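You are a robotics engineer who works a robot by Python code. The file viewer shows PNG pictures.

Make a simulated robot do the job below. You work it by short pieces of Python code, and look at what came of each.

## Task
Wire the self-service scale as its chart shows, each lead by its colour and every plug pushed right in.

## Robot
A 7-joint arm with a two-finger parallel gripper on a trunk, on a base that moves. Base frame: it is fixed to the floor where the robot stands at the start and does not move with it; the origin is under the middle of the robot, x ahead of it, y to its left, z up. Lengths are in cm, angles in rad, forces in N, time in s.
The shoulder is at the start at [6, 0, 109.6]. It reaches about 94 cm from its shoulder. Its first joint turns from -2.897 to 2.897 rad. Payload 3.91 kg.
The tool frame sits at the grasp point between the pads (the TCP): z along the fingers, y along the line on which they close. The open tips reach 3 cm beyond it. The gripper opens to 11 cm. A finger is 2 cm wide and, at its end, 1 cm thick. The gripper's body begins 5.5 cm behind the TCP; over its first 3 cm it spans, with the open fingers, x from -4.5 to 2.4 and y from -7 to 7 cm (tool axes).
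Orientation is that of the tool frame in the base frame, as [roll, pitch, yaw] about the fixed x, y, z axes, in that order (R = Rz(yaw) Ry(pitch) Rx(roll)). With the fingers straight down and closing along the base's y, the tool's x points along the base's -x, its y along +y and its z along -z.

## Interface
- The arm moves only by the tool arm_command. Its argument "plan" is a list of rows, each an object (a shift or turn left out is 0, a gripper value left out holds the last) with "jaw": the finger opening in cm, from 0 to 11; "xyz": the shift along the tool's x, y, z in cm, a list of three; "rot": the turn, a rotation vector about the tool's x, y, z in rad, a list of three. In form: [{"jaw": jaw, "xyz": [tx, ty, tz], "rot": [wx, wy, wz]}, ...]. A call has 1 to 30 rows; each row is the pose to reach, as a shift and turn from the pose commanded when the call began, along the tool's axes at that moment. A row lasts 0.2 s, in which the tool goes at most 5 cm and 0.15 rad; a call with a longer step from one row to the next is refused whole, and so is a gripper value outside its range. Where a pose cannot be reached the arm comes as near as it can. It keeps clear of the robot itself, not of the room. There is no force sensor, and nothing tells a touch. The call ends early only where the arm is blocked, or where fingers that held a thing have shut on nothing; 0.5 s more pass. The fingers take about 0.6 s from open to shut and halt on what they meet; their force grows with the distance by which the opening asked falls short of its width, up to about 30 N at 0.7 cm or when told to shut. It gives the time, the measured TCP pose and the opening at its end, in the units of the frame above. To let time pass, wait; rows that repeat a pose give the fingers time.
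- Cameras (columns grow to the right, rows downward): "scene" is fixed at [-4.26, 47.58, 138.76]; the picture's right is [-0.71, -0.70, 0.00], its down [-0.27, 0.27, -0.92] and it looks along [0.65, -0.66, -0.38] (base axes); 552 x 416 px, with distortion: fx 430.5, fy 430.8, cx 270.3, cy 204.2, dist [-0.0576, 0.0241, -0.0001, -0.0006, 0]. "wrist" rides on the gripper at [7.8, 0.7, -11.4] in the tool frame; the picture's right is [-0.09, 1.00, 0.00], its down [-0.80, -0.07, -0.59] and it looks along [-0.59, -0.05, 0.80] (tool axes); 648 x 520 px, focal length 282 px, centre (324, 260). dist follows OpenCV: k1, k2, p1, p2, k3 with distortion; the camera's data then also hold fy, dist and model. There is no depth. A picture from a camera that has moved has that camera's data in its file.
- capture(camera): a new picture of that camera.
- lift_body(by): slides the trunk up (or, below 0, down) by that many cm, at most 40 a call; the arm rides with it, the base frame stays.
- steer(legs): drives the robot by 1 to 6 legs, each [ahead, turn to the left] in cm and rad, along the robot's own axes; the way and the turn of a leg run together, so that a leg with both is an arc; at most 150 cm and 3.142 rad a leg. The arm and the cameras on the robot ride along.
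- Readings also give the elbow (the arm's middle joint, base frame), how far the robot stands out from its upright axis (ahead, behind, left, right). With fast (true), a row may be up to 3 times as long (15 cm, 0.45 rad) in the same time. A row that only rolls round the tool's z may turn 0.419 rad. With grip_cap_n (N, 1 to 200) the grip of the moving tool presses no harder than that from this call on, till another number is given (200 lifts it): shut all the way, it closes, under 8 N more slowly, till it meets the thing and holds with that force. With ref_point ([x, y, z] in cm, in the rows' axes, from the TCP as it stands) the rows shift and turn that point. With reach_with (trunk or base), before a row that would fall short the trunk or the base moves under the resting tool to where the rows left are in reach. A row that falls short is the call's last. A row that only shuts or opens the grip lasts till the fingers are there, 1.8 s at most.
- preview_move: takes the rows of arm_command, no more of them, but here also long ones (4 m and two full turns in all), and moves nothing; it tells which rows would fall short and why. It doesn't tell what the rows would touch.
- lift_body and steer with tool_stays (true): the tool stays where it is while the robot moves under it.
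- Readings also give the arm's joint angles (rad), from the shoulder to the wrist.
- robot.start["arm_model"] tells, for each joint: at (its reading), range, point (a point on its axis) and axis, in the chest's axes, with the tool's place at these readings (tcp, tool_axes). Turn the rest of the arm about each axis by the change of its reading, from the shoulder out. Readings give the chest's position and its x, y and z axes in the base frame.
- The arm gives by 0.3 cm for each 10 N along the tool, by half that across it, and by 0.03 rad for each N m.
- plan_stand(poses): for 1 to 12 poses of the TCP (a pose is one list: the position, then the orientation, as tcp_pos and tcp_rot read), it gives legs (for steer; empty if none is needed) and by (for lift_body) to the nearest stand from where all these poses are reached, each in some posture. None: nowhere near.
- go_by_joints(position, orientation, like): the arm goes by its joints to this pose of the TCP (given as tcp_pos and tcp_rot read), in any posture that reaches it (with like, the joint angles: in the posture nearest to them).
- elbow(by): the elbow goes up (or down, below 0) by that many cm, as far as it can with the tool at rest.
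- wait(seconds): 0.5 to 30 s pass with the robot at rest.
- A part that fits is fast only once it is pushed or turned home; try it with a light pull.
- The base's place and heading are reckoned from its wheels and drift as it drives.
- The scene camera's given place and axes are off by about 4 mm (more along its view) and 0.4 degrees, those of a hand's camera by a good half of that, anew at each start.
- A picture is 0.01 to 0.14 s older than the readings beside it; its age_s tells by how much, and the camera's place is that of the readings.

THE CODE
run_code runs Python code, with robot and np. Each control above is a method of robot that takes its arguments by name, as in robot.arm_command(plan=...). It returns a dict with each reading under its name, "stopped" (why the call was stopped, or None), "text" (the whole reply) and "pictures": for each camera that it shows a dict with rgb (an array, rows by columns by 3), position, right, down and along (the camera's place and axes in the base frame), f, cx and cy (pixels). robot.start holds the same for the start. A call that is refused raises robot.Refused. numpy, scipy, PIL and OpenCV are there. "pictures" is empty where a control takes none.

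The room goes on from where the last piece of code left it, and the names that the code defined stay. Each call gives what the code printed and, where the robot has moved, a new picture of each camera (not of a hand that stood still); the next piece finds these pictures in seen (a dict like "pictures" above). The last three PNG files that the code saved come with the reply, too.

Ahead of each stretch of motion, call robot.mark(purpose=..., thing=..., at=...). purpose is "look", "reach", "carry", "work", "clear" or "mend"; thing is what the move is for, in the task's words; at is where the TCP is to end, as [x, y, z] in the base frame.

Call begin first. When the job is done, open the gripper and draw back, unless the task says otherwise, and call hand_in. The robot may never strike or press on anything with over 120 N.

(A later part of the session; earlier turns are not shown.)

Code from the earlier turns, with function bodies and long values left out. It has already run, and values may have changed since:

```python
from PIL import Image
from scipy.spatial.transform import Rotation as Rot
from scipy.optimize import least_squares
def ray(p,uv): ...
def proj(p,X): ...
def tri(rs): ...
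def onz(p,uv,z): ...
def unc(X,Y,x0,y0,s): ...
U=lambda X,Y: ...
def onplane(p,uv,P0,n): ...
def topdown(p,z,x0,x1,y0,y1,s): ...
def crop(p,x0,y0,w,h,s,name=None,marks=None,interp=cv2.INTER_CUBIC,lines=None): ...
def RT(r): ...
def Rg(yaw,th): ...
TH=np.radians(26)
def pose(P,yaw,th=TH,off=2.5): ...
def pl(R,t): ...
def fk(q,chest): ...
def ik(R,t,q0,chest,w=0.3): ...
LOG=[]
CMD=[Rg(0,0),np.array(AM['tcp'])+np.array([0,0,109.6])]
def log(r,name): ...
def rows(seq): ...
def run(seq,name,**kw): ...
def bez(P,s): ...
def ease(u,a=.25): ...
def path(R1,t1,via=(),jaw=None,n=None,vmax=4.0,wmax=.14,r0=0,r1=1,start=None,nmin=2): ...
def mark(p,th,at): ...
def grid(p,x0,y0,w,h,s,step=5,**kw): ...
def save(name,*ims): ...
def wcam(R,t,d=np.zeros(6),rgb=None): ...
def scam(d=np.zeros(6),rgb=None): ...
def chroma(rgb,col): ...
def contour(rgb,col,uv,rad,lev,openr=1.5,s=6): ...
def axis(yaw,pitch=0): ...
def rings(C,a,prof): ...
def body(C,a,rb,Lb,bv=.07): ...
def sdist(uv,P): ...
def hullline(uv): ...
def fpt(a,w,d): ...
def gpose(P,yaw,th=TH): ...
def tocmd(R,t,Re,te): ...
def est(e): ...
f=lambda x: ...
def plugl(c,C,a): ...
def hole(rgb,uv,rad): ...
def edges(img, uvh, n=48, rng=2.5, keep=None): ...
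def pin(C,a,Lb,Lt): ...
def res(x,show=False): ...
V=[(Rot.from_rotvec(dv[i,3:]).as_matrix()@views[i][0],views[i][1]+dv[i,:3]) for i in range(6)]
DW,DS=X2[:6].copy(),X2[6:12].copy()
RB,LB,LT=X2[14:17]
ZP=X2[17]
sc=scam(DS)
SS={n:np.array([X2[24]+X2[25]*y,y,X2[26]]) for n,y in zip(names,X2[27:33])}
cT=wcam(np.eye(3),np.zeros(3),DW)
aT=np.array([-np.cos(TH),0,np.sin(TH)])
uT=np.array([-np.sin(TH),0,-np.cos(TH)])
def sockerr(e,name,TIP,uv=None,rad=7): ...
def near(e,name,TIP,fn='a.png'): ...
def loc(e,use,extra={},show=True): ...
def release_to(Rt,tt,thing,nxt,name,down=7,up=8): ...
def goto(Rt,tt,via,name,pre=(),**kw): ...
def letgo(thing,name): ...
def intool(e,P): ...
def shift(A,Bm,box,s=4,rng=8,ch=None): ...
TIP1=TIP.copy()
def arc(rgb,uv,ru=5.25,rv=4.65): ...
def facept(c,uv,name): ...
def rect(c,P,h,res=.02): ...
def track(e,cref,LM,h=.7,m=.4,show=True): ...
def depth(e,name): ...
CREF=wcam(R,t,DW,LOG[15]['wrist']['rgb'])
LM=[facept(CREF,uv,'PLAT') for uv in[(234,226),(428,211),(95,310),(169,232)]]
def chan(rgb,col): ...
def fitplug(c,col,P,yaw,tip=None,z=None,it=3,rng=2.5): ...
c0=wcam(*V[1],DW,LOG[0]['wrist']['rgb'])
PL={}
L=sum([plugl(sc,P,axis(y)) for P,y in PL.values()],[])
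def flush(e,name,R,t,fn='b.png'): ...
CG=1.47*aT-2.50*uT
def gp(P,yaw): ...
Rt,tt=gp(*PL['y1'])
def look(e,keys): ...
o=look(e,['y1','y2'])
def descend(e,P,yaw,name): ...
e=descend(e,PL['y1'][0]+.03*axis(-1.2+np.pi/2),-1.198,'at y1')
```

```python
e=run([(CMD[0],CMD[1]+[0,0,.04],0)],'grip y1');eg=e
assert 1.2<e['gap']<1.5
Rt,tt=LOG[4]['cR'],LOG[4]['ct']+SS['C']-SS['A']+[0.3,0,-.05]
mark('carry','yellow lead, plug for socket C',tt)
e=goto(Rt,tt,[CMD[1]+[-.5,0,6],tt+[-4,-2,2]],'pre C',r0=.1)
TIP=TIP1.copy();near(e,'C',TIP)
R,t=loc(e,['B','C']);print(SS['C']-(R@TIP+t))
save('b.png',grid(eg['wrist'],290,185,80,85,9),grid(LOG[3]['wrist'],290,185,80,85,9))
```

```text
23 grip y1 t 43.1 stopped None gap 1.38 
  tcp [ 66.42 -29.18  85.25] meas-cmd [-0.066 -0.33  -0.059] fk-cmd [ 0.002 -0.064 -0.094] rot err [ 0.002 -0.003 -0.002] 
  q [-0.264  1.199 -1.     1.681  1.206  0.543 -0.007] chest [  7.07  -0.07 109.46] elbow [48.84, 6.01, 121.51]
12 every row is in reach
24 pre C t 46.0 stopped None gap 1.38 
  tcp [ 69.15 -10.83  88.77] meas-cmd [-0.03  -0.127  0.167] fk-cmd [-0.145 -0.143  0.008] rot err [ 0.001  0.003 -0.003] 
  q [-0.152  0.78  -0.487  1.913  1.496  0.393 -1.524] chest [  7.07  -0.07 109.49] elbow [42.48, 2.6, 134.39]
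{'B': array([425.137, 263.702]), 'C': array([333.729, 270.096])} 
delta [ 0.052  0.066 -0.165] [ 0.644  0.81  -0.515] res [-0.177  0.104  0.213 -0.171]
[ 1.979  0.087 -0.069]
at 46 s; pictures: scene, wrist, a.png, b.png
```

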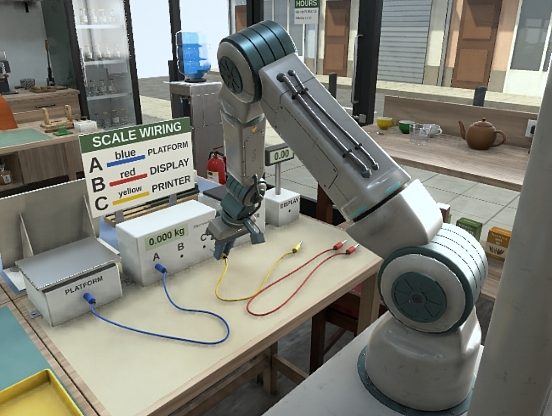

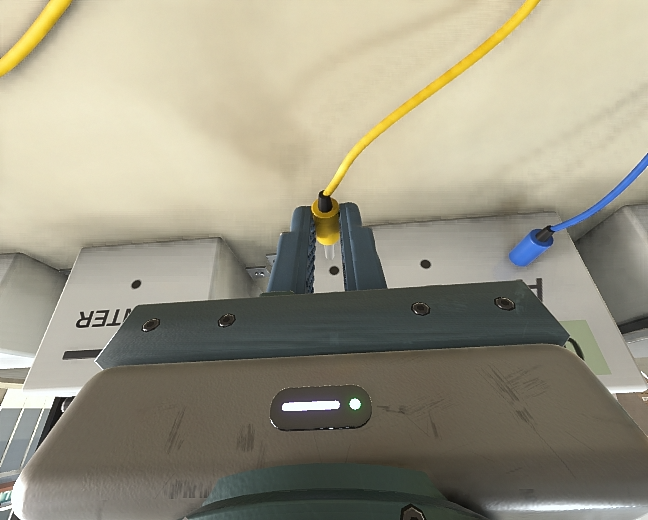

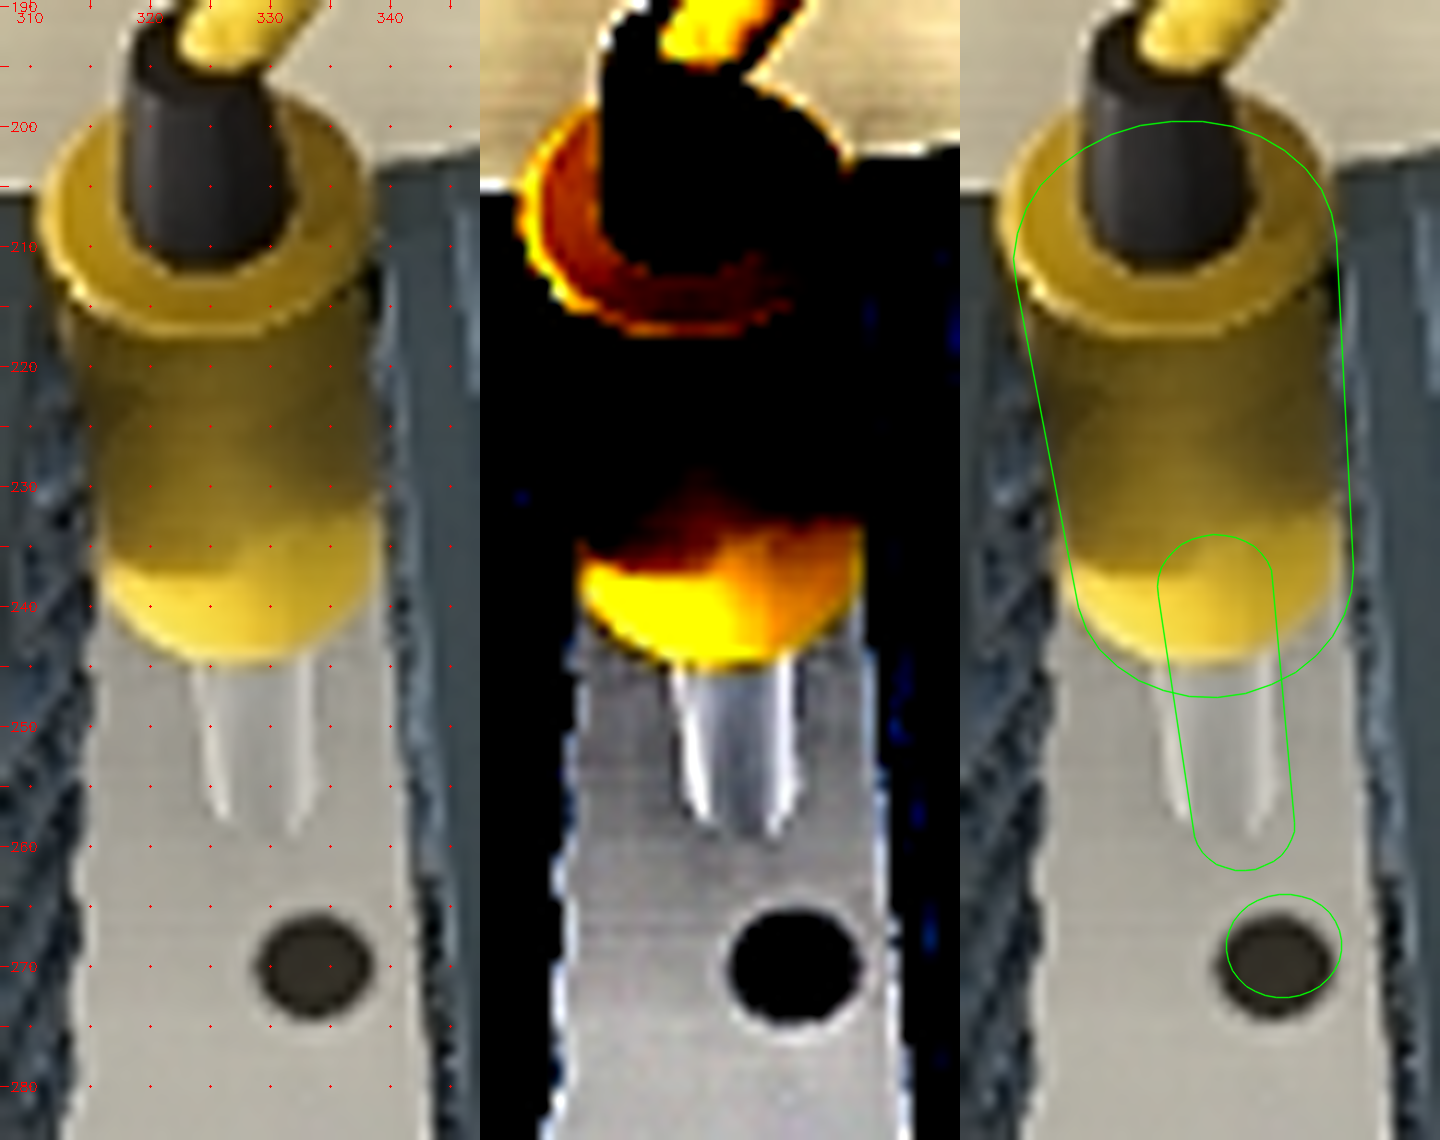

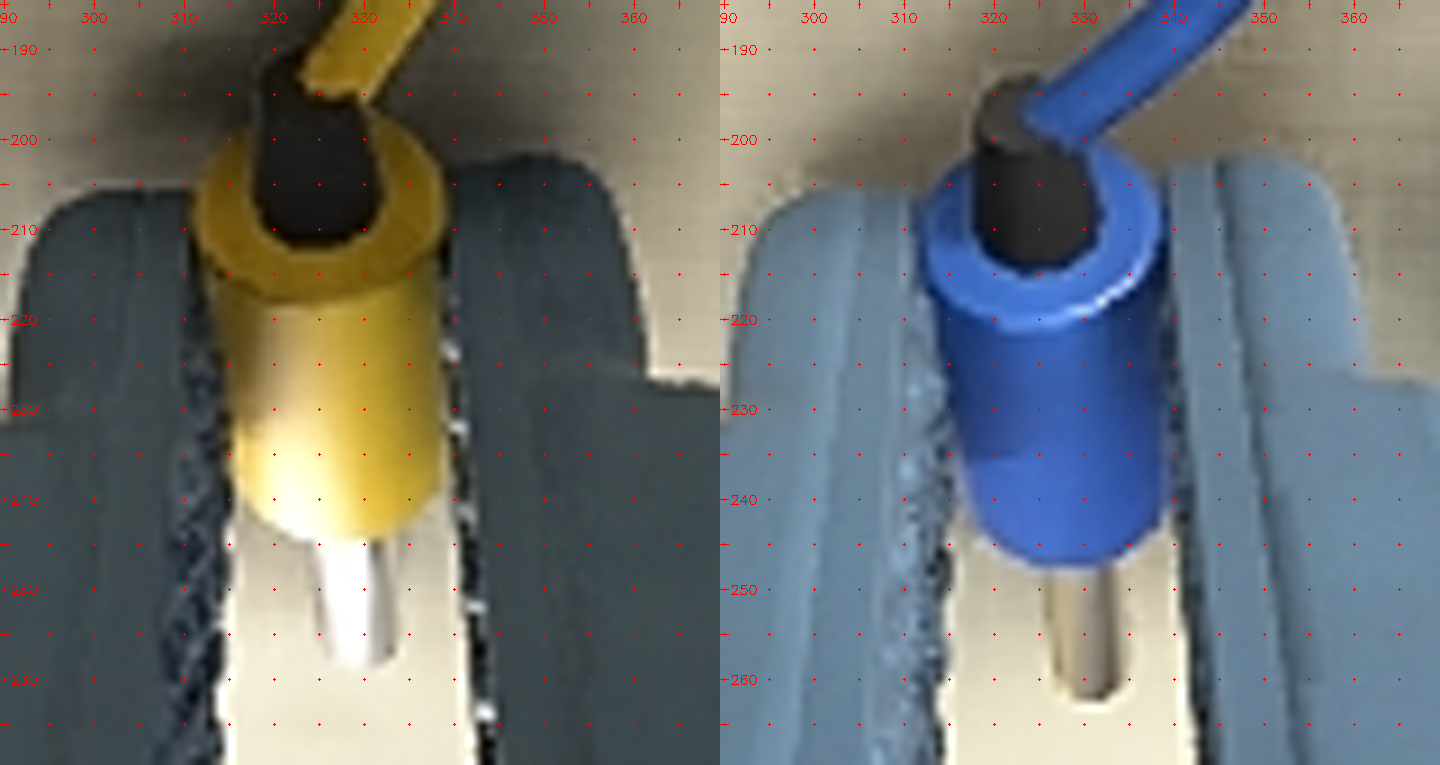

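```python
print(intool(LOG[22],PL['y1'][0]),intool(LOG[23],PL['y1'][0]))
def tipfrom(duv,da):
    uv=proj(cT,TIP1)+duv;o_,d_=ray(cT,uv);return o_+d_*((TIP1@aT+da-o_@aT)/(d_@aT))
print('tip vs A',shift(LOG[4]['wrist']['rgb'],e['wrist']['rgb'],(323,251,339,264),rng=5))
TIP=tipfrom(np.array([-1.6,-2.3]),-.17);print(TIP,(TIP-TIP1)@uT)
R,t=loc(e,['B','C'],show=False);c=wcam(R,t,DW,e['wrist']['rgb'])
hp=hole(c['rgb'],proj(c,SS['PR']),8)[0];print('PR',facept(c,hp,'PR'),SS['PR'])
for i in(21,22):
    ci=wcam(*est(LOG[i]),DW,LOG[i]['wrist']['rgb']);hi=hole(ci['rgb'],proj(ci,SS['PR']),13)[0];print(tri([ray(c,hp),ray(ci,hi)]))
SS['PR']=facept(c,hp,'PR')
d=SS['C']-(R@TIP+t);print(d)
def turned(yaw,pitch=0):
    M=Rot.from_rotvec([0,pitch,yaw]).as_matrix();Rn=M@CMD[0];return Rn,CMD[1]+CMD[0]@TIP-Rn@TIP
Rn,tn=turned(.018)
mark('work','yellow lead, push plug into socket C',tn+d+[2.83,0,0])
e=run(path(Rn,tn+d-[.5,0,0],n=3),'mouth C');near(e,'C',TIP)
R,t=loc(e,['B','PR']);print(SS['C']-(R@TIP+t))
```

```text
[ 1.469 -0.061 -2.49 ] [ 1.396 -0.119 -2.539]
tip vs A (array([-1.897, -3.3  ]), np.float32(0.8581681))
[-3.89  -0.064  4.709] -0.10312848432501627
PR [ 76.677 -26.422  86.058] [ 76.676 -26.47   86.052]
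(array([ 77.528, -27.071,  85.701]), [0.05831664003506322, 0.05831664003505238])
(array([ 77.151, -26.843,  85.963]), [0.13235397561507387, 0.13235397561506781])
[2.15  0.185 0.034]
25 mouth C t 47.0 stopped None gap 1.38 
  tcp [ 70.89 -10.76  88.68] meas-cmd [ 0.06  -0.143  0.044] fk-cmd [ 0.018  0.049 -0.105] rot err [ 0.001  0.004 -0.005] 
  q [-0.161  0.813 -0.499  1.848  1.428  0.419 -1.447] chest [  7.07  -0.07 109.49] elbow [43.1, 3.01, 133.16]
{'B': array([427.114, 254.995]), 'PR': array([113.758, 274.915])} 
delta [-0.039 -0.084 -0.176] [ 0.671  0.814 -0.804] res [-0.049 -0.027  0.005 -0.055]
[ 0.431 -0.053  0.127]
at 47 s; pictures: scene, wrist, a.png
```

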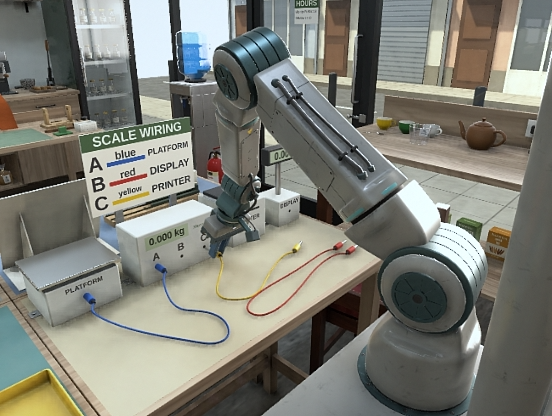

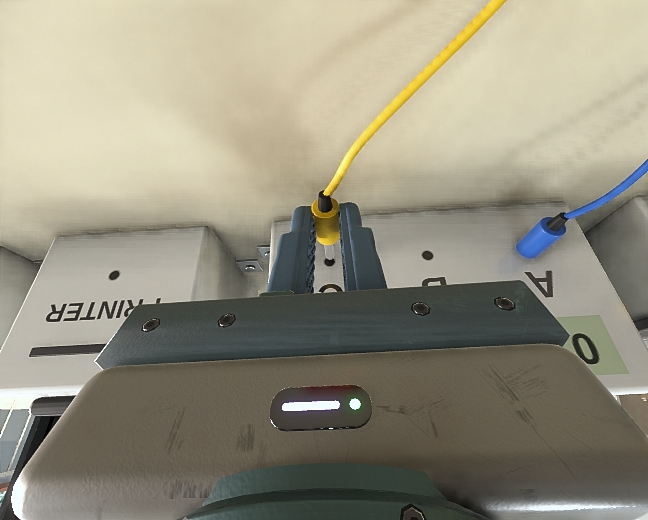

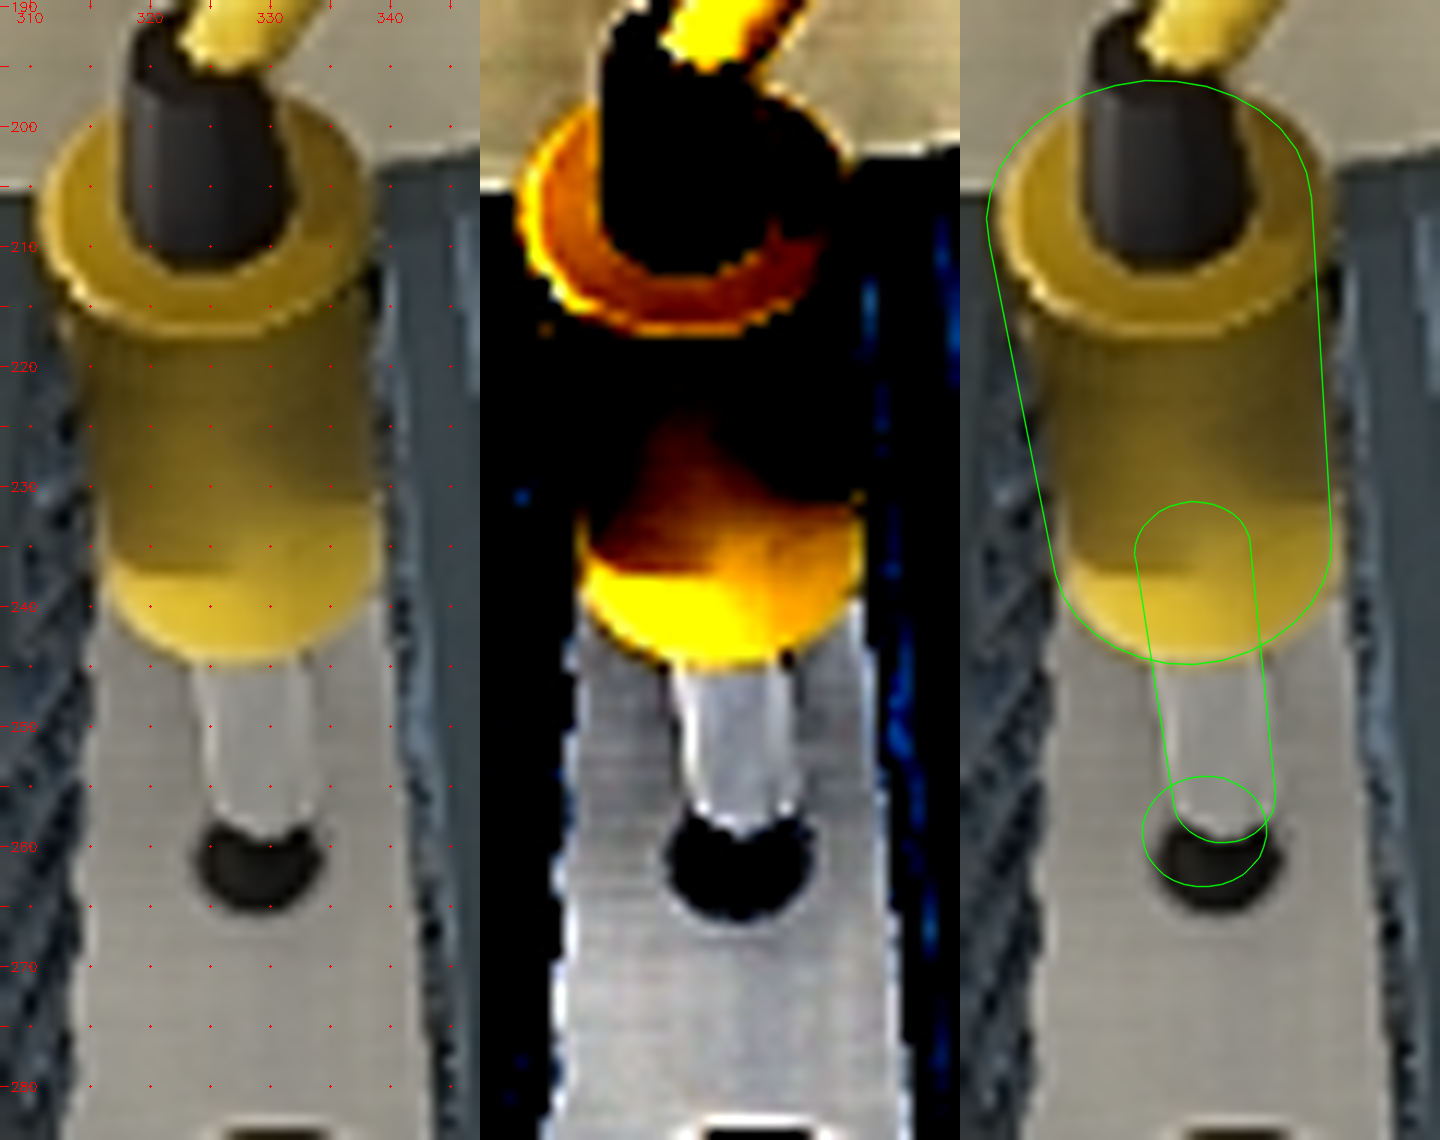

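```python
TIP=tipfrom(np.array([-1.75,-3.1]),-.17)
h=arc(e['wrist']['rgb'],(329,261));R,t=loc(e,['B','PR'],{'C':h});d=SS['C']-(R@TIP+t);print(d)
def start(d,name):
    assert abs(d[1])<.25 and abs(d[2])<.25
    p=CMD[1].copy()
    e=run([(CMD[0],p+[k,d[1],d[2]],None) for k in(d[0]*.35,d[0]*.9,d[0]+.42)],'start '+name);near(e,name,TIP);return e
e=start(d,'C');R,t=loc(e,['B','PR']);d=SS['C']-(R@TIP+t);print(d)
```

```text
arc [328.979 261.156] 0.08
{'C': array([328.979, 261.156]), 'B': array([427.114, 254.995]), 'PR': array([113.758, 274.915])} 
delta [-0.027 -0.065 -0.182] [-0.03   0.819 -2.175] res [ 0.449  0.112 -0.201 -0.065 -0.058 -0.073]
[ 0.419 -0.056  0.198]
26 start C t 47.8 stopped None gap 1.38 
  tcp [ 71.88 -10.77  88.89] meas-cmd [ 0.212 -0.097  0.055] fk-cmd [ 0.059 -0.063 -0.059] rot err [ 0.001  0.006 -0.004] 
  q [-0.171  0.827 -0.517  1.815  1.384  0.433 -1.388] chest [  7.09  -0.07 109.49] elbow [43.09, 3.09, 132.75]
{'B': array([430.816, 246.042]), 'PR': array([106.418, 266.45 ])} 
delta [ 0.025  0.05  -0.206] [1.505 0.689 0.522] res [-0.033 -0.021  0.054 -0.06 ]
[-0.489  0.003 -0.012]
at 48 s; pictures: scene, wrist, a.png
```

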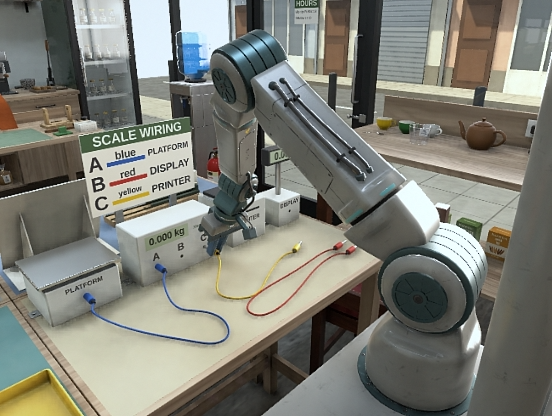

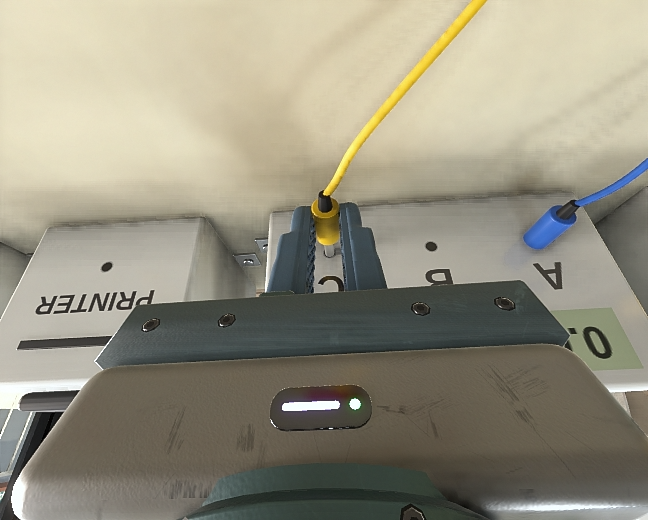

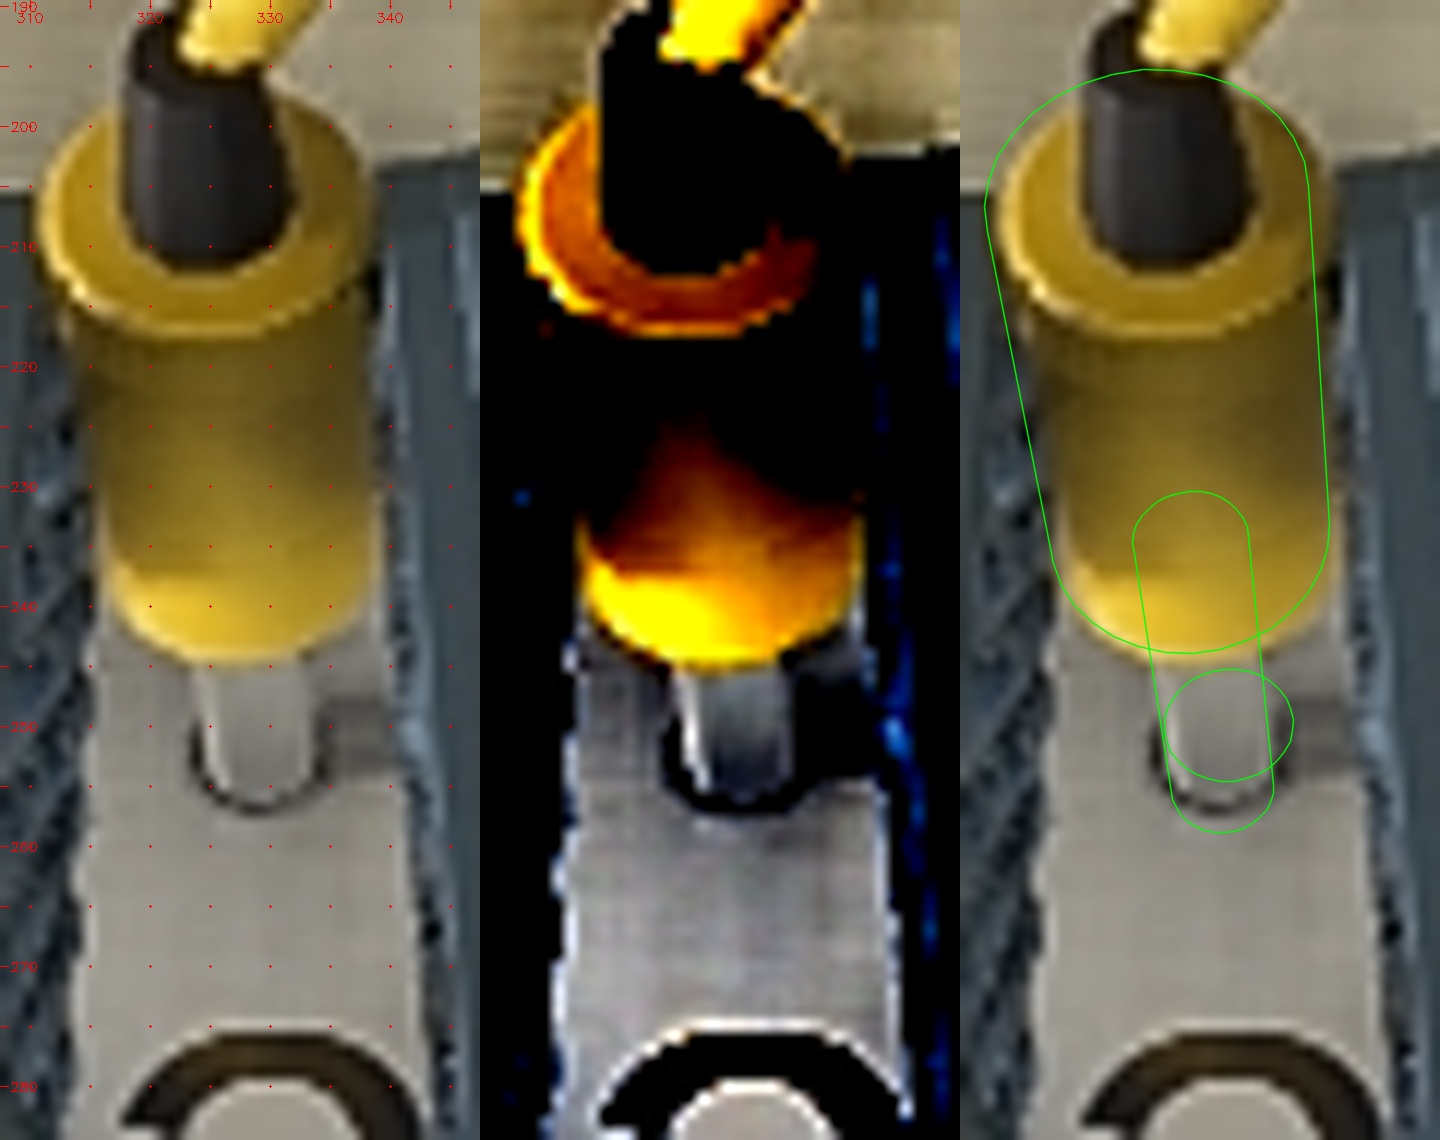

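```python
def dep(e,name,use,ref):
    R,t=loc(e,use,show=False);d=SS[name]-(R@TIP+t)
    print(' socket-tip',d,'pose-cmd',t-e['ct'],'slip',shift(ref['wrist']['rgb'],e['wrist']['rgb'],(315,200,335,218))[0]);return d
def home(e,name,meas,thing):
    d=meas(e)
    e=run(path(CMD[0],CMD[1]+[2.83+d[0]+.8,0,0],n=7),'home '+name);d0=meas(e)
    e=run(path(CMD[0],CMD[1]+[.2,0,0],n=1),'press '+name);d=meas(e)
    if abs(d[0]-d0[0])<.06 and d[0]<-2.7:
        mark('work',thing,CMD[1]+[-1.12,0,0])
        e=run(path(CMD[0],CMD[1]+[-1.12-(2.83+d[0]),0,0],n=3),'pull '+name);d=meas(e)
    near(e,name,TIP);return e
es=e
e=home(e,'C',lambda x:dep(x,'C',['B','PR'],es),'yellow lead, light pull on the plug in socket C')
```

```text
socket-tip [-0.489  0.003 -0.012] pose-cmd [ 0.014  0.117 -0.145] slip [ 0.016 -0.032]
27 home C t 49.6 stopped None gap 1.37 
  tcp [ 74.27 -10.76  88.83] meas-cmd [-0.539 -0.087 -0.005] fk-cmd [-0.605 -0.023 -0.216] rot err [ 0.001  0.016 -0.006] 
  q [-0.19   0.887 -0.557  1.707  1.286  0.487 -1.239] chest [  6.98   0.01 109.47] elbow [44.46, 3.81, 131.28]
 socket-tip [-2.928  0.046  0.063] pose-cmd [-0.655  0.088 -0.153] slip [-0.173 -0.125]
28 press C t 49.9 stopped None gap 1.37 
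  tcp [ 74.28 -10.76  88.83] meas-cmd [-0.729 -0.087 -0.005] fk-cmd [-0.806 -0.091 -0.18 ] rot err [ 0.003  0.018 -0.005] 
  q [-0.19   0.888 -0.559  1.705  1.285  0.489 -1.237] chest [  6.94   0.01 109.48] elbow [44.27, 3.92, 131.23]
 socket-tip [-2.933  0.046  0.065] pose-cmd [-0.85   0.09  -0.154] slip [-0.197 -0.126]
29 pull C t 50.8 stopped None gap 1.37 
  tcp [ 74.1  -10.86  88.71] meas-cmd [ 0.108 -0.187 -0.125] fk-cmd [ 0.223 -0.143 -0.006] rot err [-0.001  0.001 -0.006] 
  q [-0.178  0.873 -0.536  1.728  1.319  0.461 -1.285] chest [  7.26  -0.07 109.64] elbow [44.13, 3.7, 131.8]
 socket-tip [-2.901  0.062  0.019] pose-cmd [ 0.096  0.075 -0.19 ] slip [-0.202 -0.168]
at 51 s; pictures: scene, wrist, a.png
```

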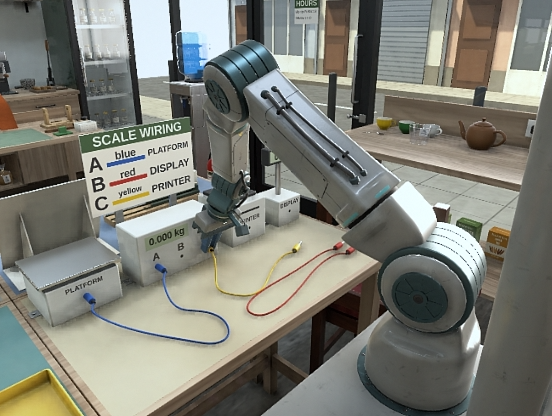

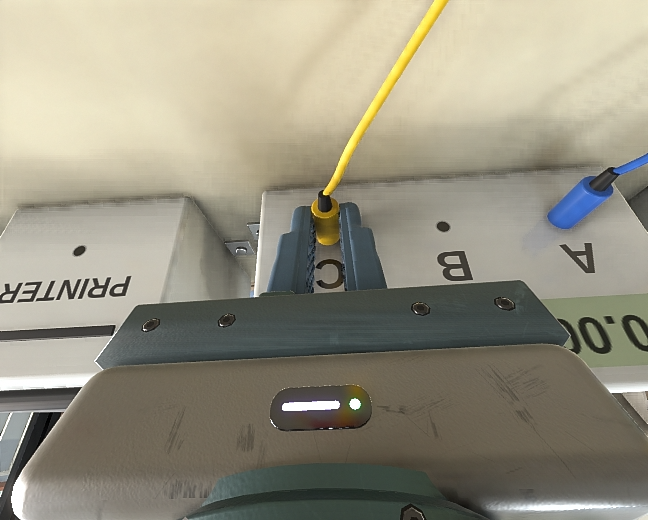

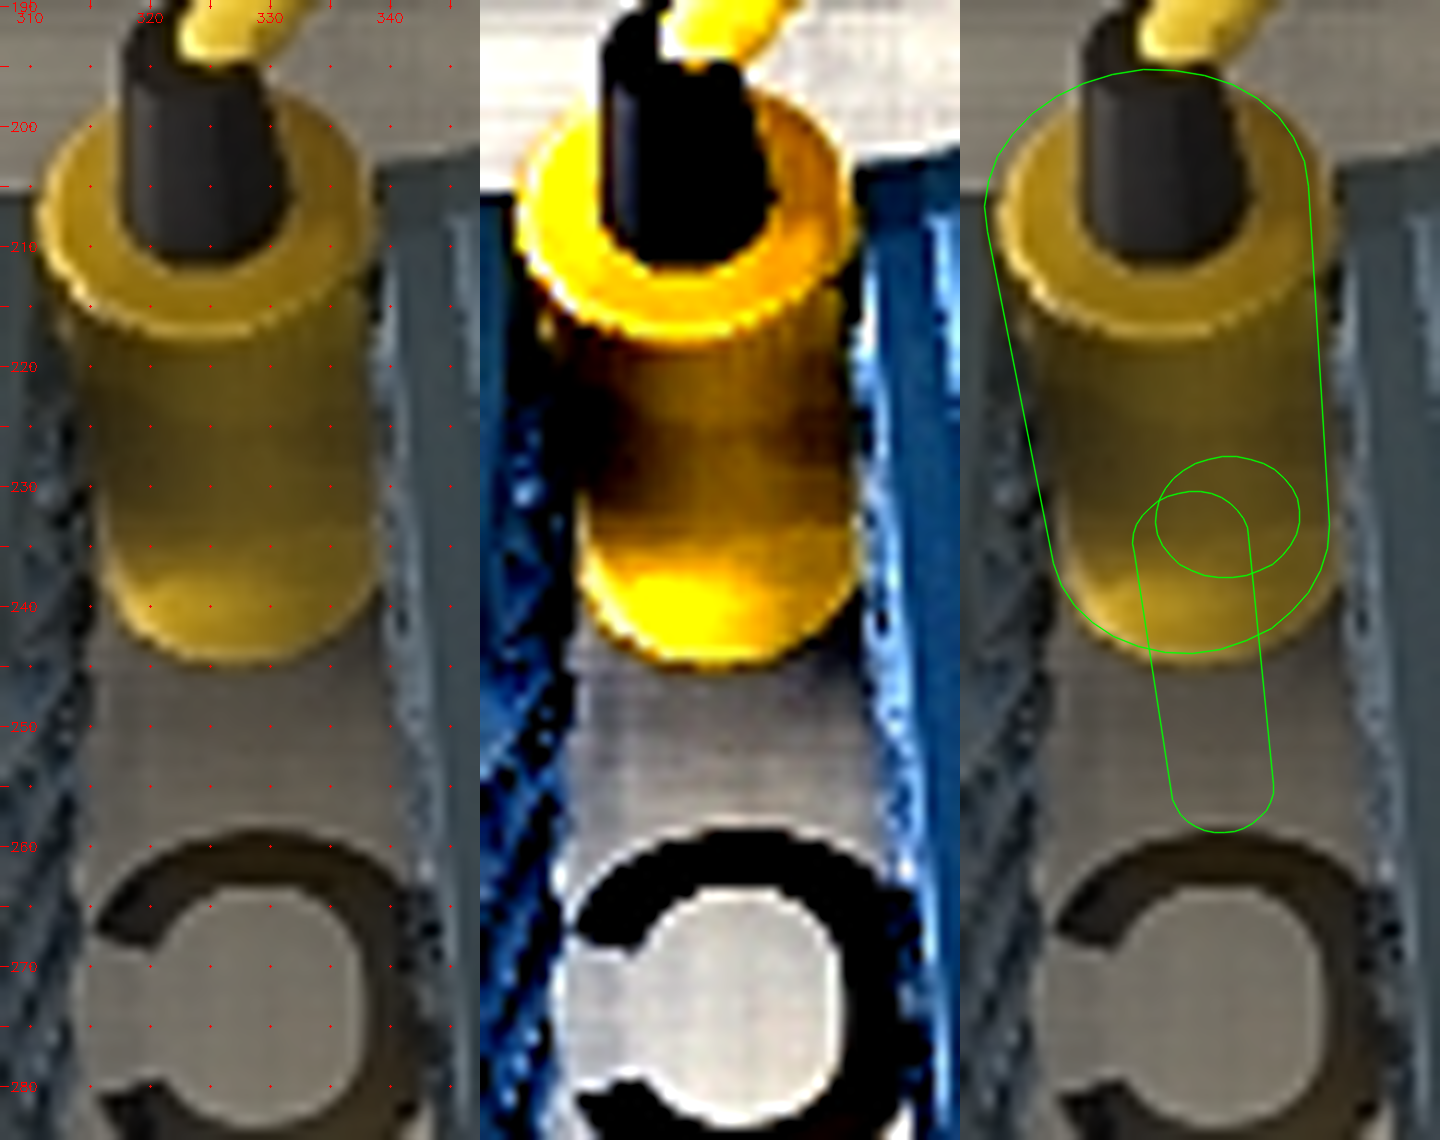

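```python
L=sum([plugl(sc,P,axis(y)) for k,(P,y) in PL.items() if k!='y1'],[]);save('b.png',grid(e['scene'],265,225,105,50,12,lines=L))
print(shift(LOG[13]['scene']['rgb'],e['scene']['rgb'],(290,237,305,253),rng=4))
Image.fromarray(topdown(scam(DS,e['scene']['rgb']),82.4,40,85,-55,35,13)).save('td.png')
```

```text
(array([-0.067, -0.114]), np.float32(0.9724744))
at 51 s; pictures: b.png, td.png
```

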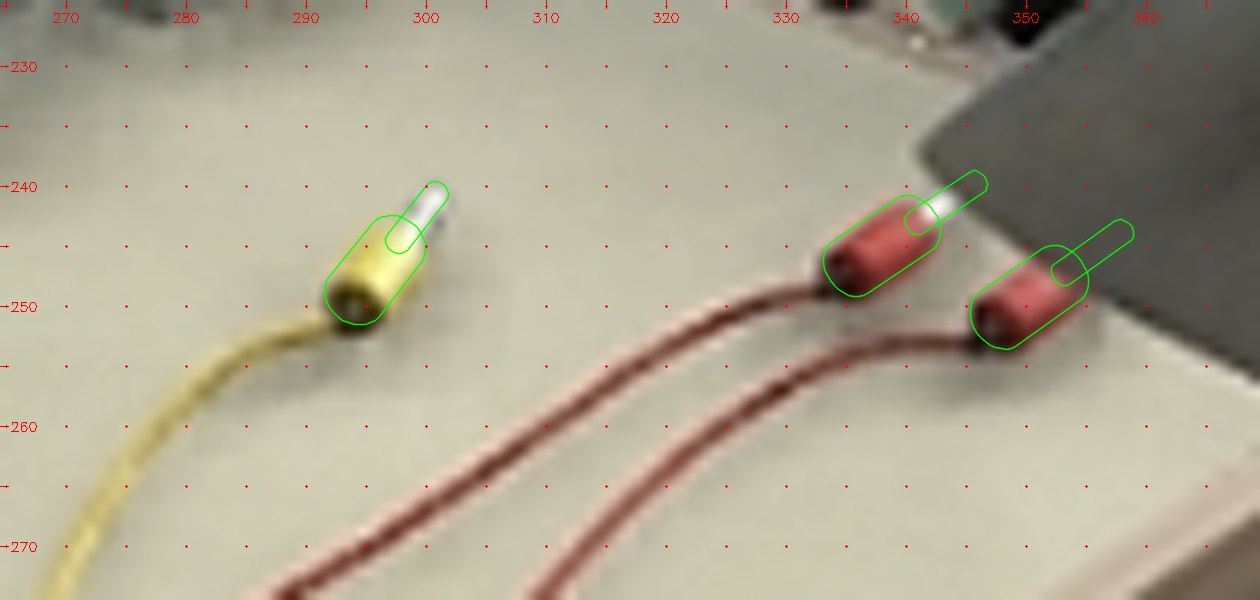

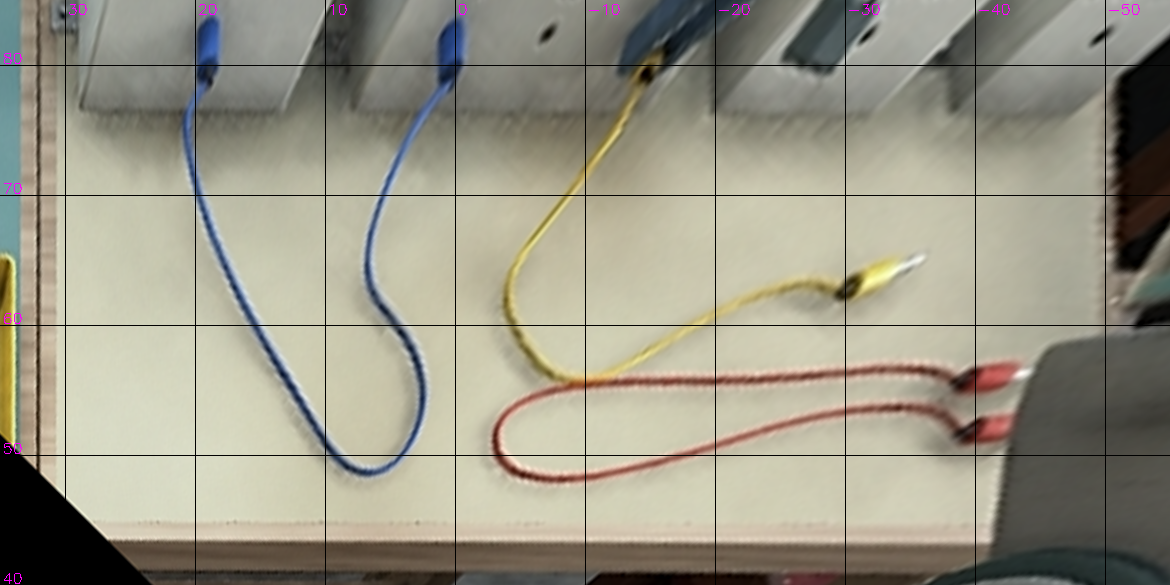

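```python
e=letgo('yellow lead, plug in socket C','off C');flush(e,'C',*loc(e,['B','PR'],show=False))
Rt,tt=LOG[22]['cR'],LOG[22]['ct']+PL['y2'][0]-PL['y1'][0]-.1*axis(-1.2)+LOG[22]['cR']@[0,-.06,0]
mark('reach','yellow lead, second plug',tt)
e=goto(Rt,tt,[CMD[1]+[-4,-2,2],tt+[0,0,8]],'at y2',r0=.08,r1=.88,nmin=14)
save('a.png',grid(e['wrist'],290,185,80,85,9),grid(LOG[22]['wrist'],290,185,80,85,9));print(intool(e,PL['y2'][0]))
```

```text
30 off C t 52.2 stopped None gap 3.16 
  tcp [ 71.9  -11.03  91.98] meas-cmd [ 0.108 -0.357 -0.055] fk-cmd [ 0.102 -0.153 -0.044] rot err [-0.001  0.002 -0.002] 
  q [-0.215  0.782 -0.585  1.812  1.29   0.482 -1.288] chest [  7.1    0.01 109.51] elbow [41.94, 4.46, 134.13]
14 every row is in reach
31 at y2 t 55.3 stopped None gap 3.16 
  tcp [ 62.86 -30.26  85.4 ] meas-cmd [ 0.047 -0.147  0.131] fk-cmd [0.108 0.034 0.154] rot err [ 0.001 -0.002 -0.002] 
  q [-0.229  1.136 -0.958  1.791  1.292  0.476 -0.178] chest [  7.14  -0.   109.72] elbow [48.36, 4.98, 123.85]
[ 1.516 -0.105 -2.484]
at 55 s; pictures: scene, wrist, b.png, a.png
```

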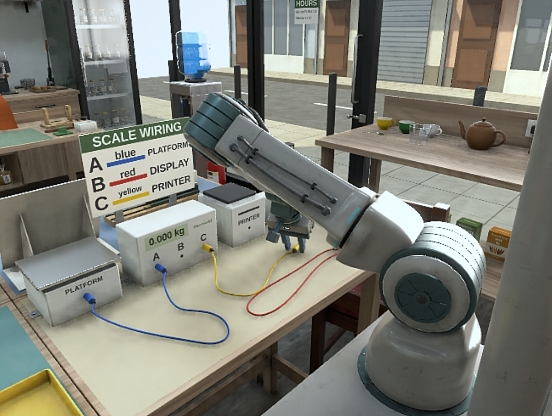

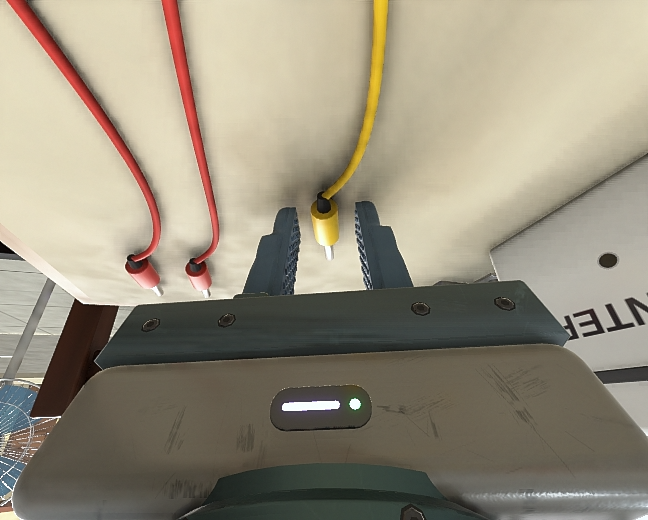

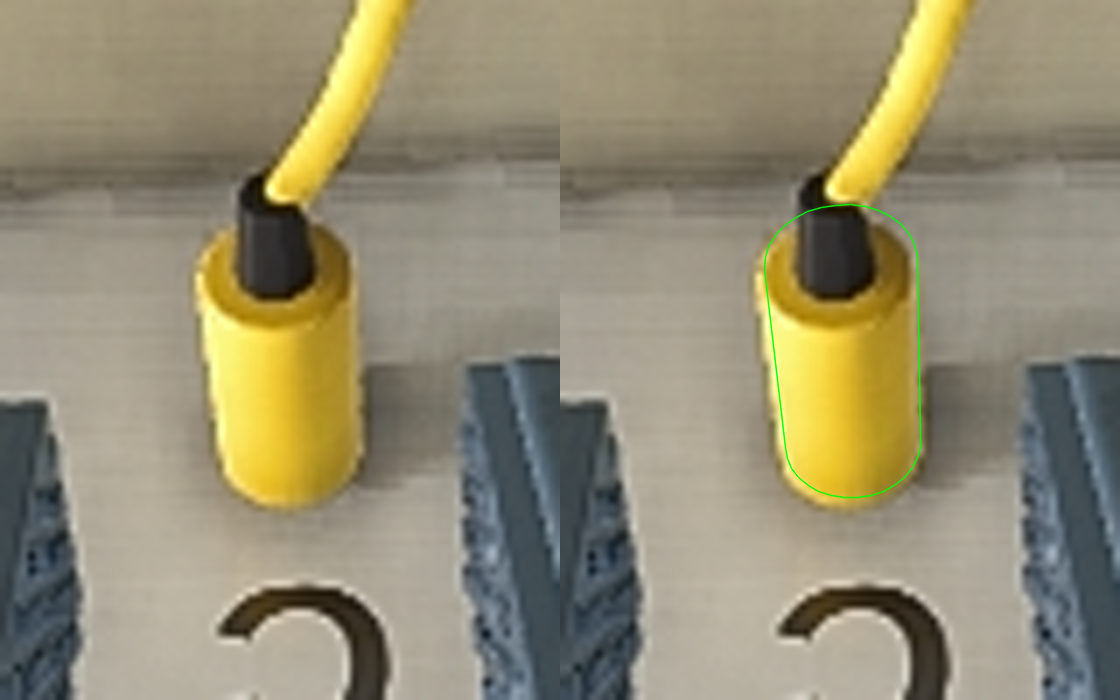

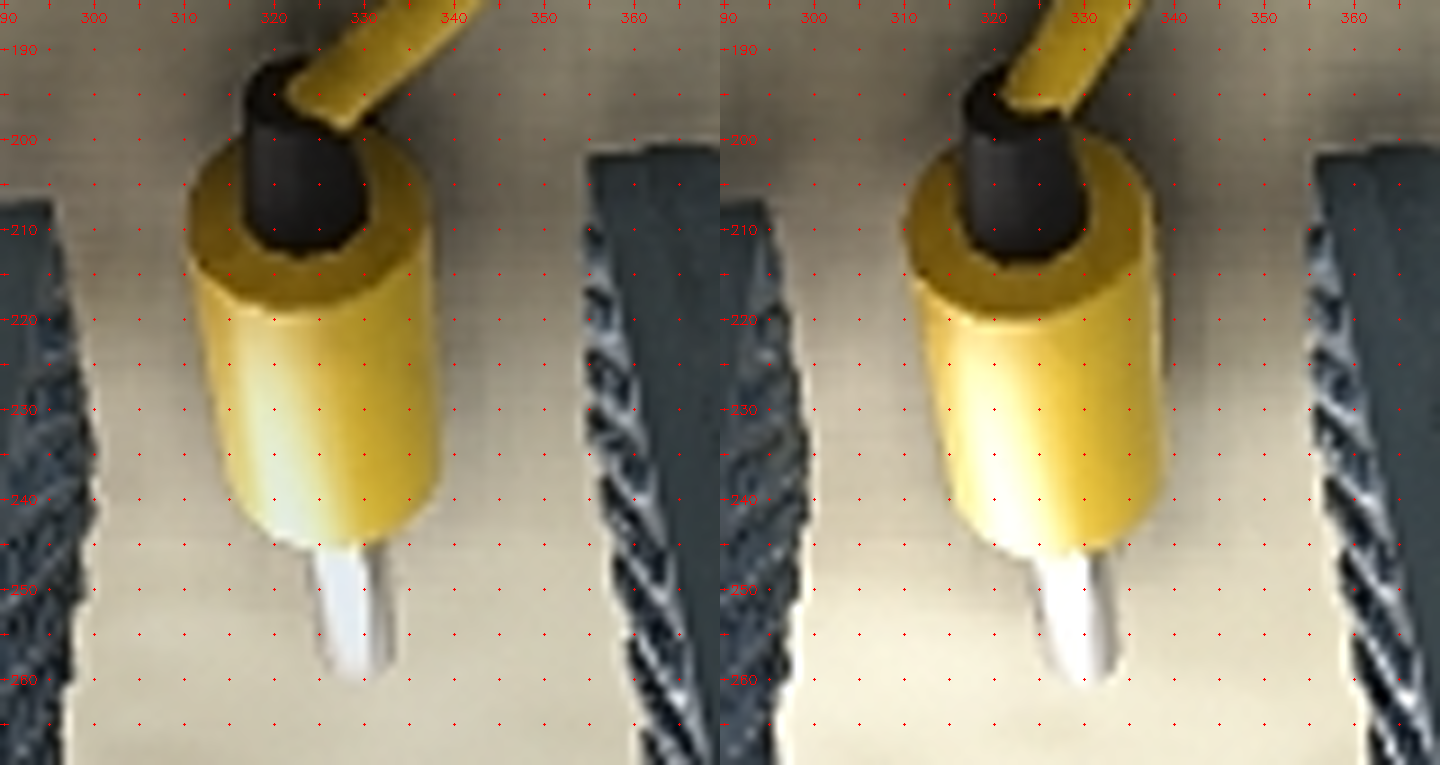

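```python
e=run([(CMD[0],CMD[1].copy(),0)],'grip y2');eg=e
assert 1.2<e['gap']<1.5
Rt,tt=LOG[4]['cR'],LOG[4]['ct']+SS['PR']-SS['A']+[0.3,0.05,.1]
mark('carry','yellow lead, plug for PRINTER',tt)
e=goto(Rt,tt,[CMD[1]+[0,0,4.5],tt+[-3,-1,1]],'pre PR',r0=.1)
TIP=TIP1.copy();near(e,'PR',TIP)
save('b.png',grid(eg['wrist'],290,185,80,85,9),grid(LOG[23]['wrist'],290,185,80,85,9));print(intool(eg,PL['y2'][0]))
```

```text
32 grip y2 t 55.9 stopped None gap 1.36 
  tcp [ 62.87 -30.25  85.39] meas-cmd [ 0.057 -0.137  0.121] fk-cmd [0.098 0.034 0.154] rot err [ 0.001 -0.002 -0.002] 
  q [-0.229  1.136 -0.958  1.791  1.292  0.476 -0.178] chest [  7.13  -0.   109.72] elbow [48.36, 4.98, 123.85]
12 every row is in reach
33 pre PR t 58.7 stopped None gap 1.37 
  tcp [ 69.18 -26.71  88.84] meas-cmd [ 0.063 -0.162  0.081] fk-cmd [ 0.231 -0.016  0.228] rot err [-0.002 -0.001 -0.003] 
  q [ 0.117  0.895 -0.565  1.691  1.354  0.613 -1.557] chest [  7.22   0.06 109.59] elbow [44.23, -5.99, 130.72]
[ 1.516 -0.105 -2.484]
at 59 s; pictures: scene, wrist, a.png, b.png
```

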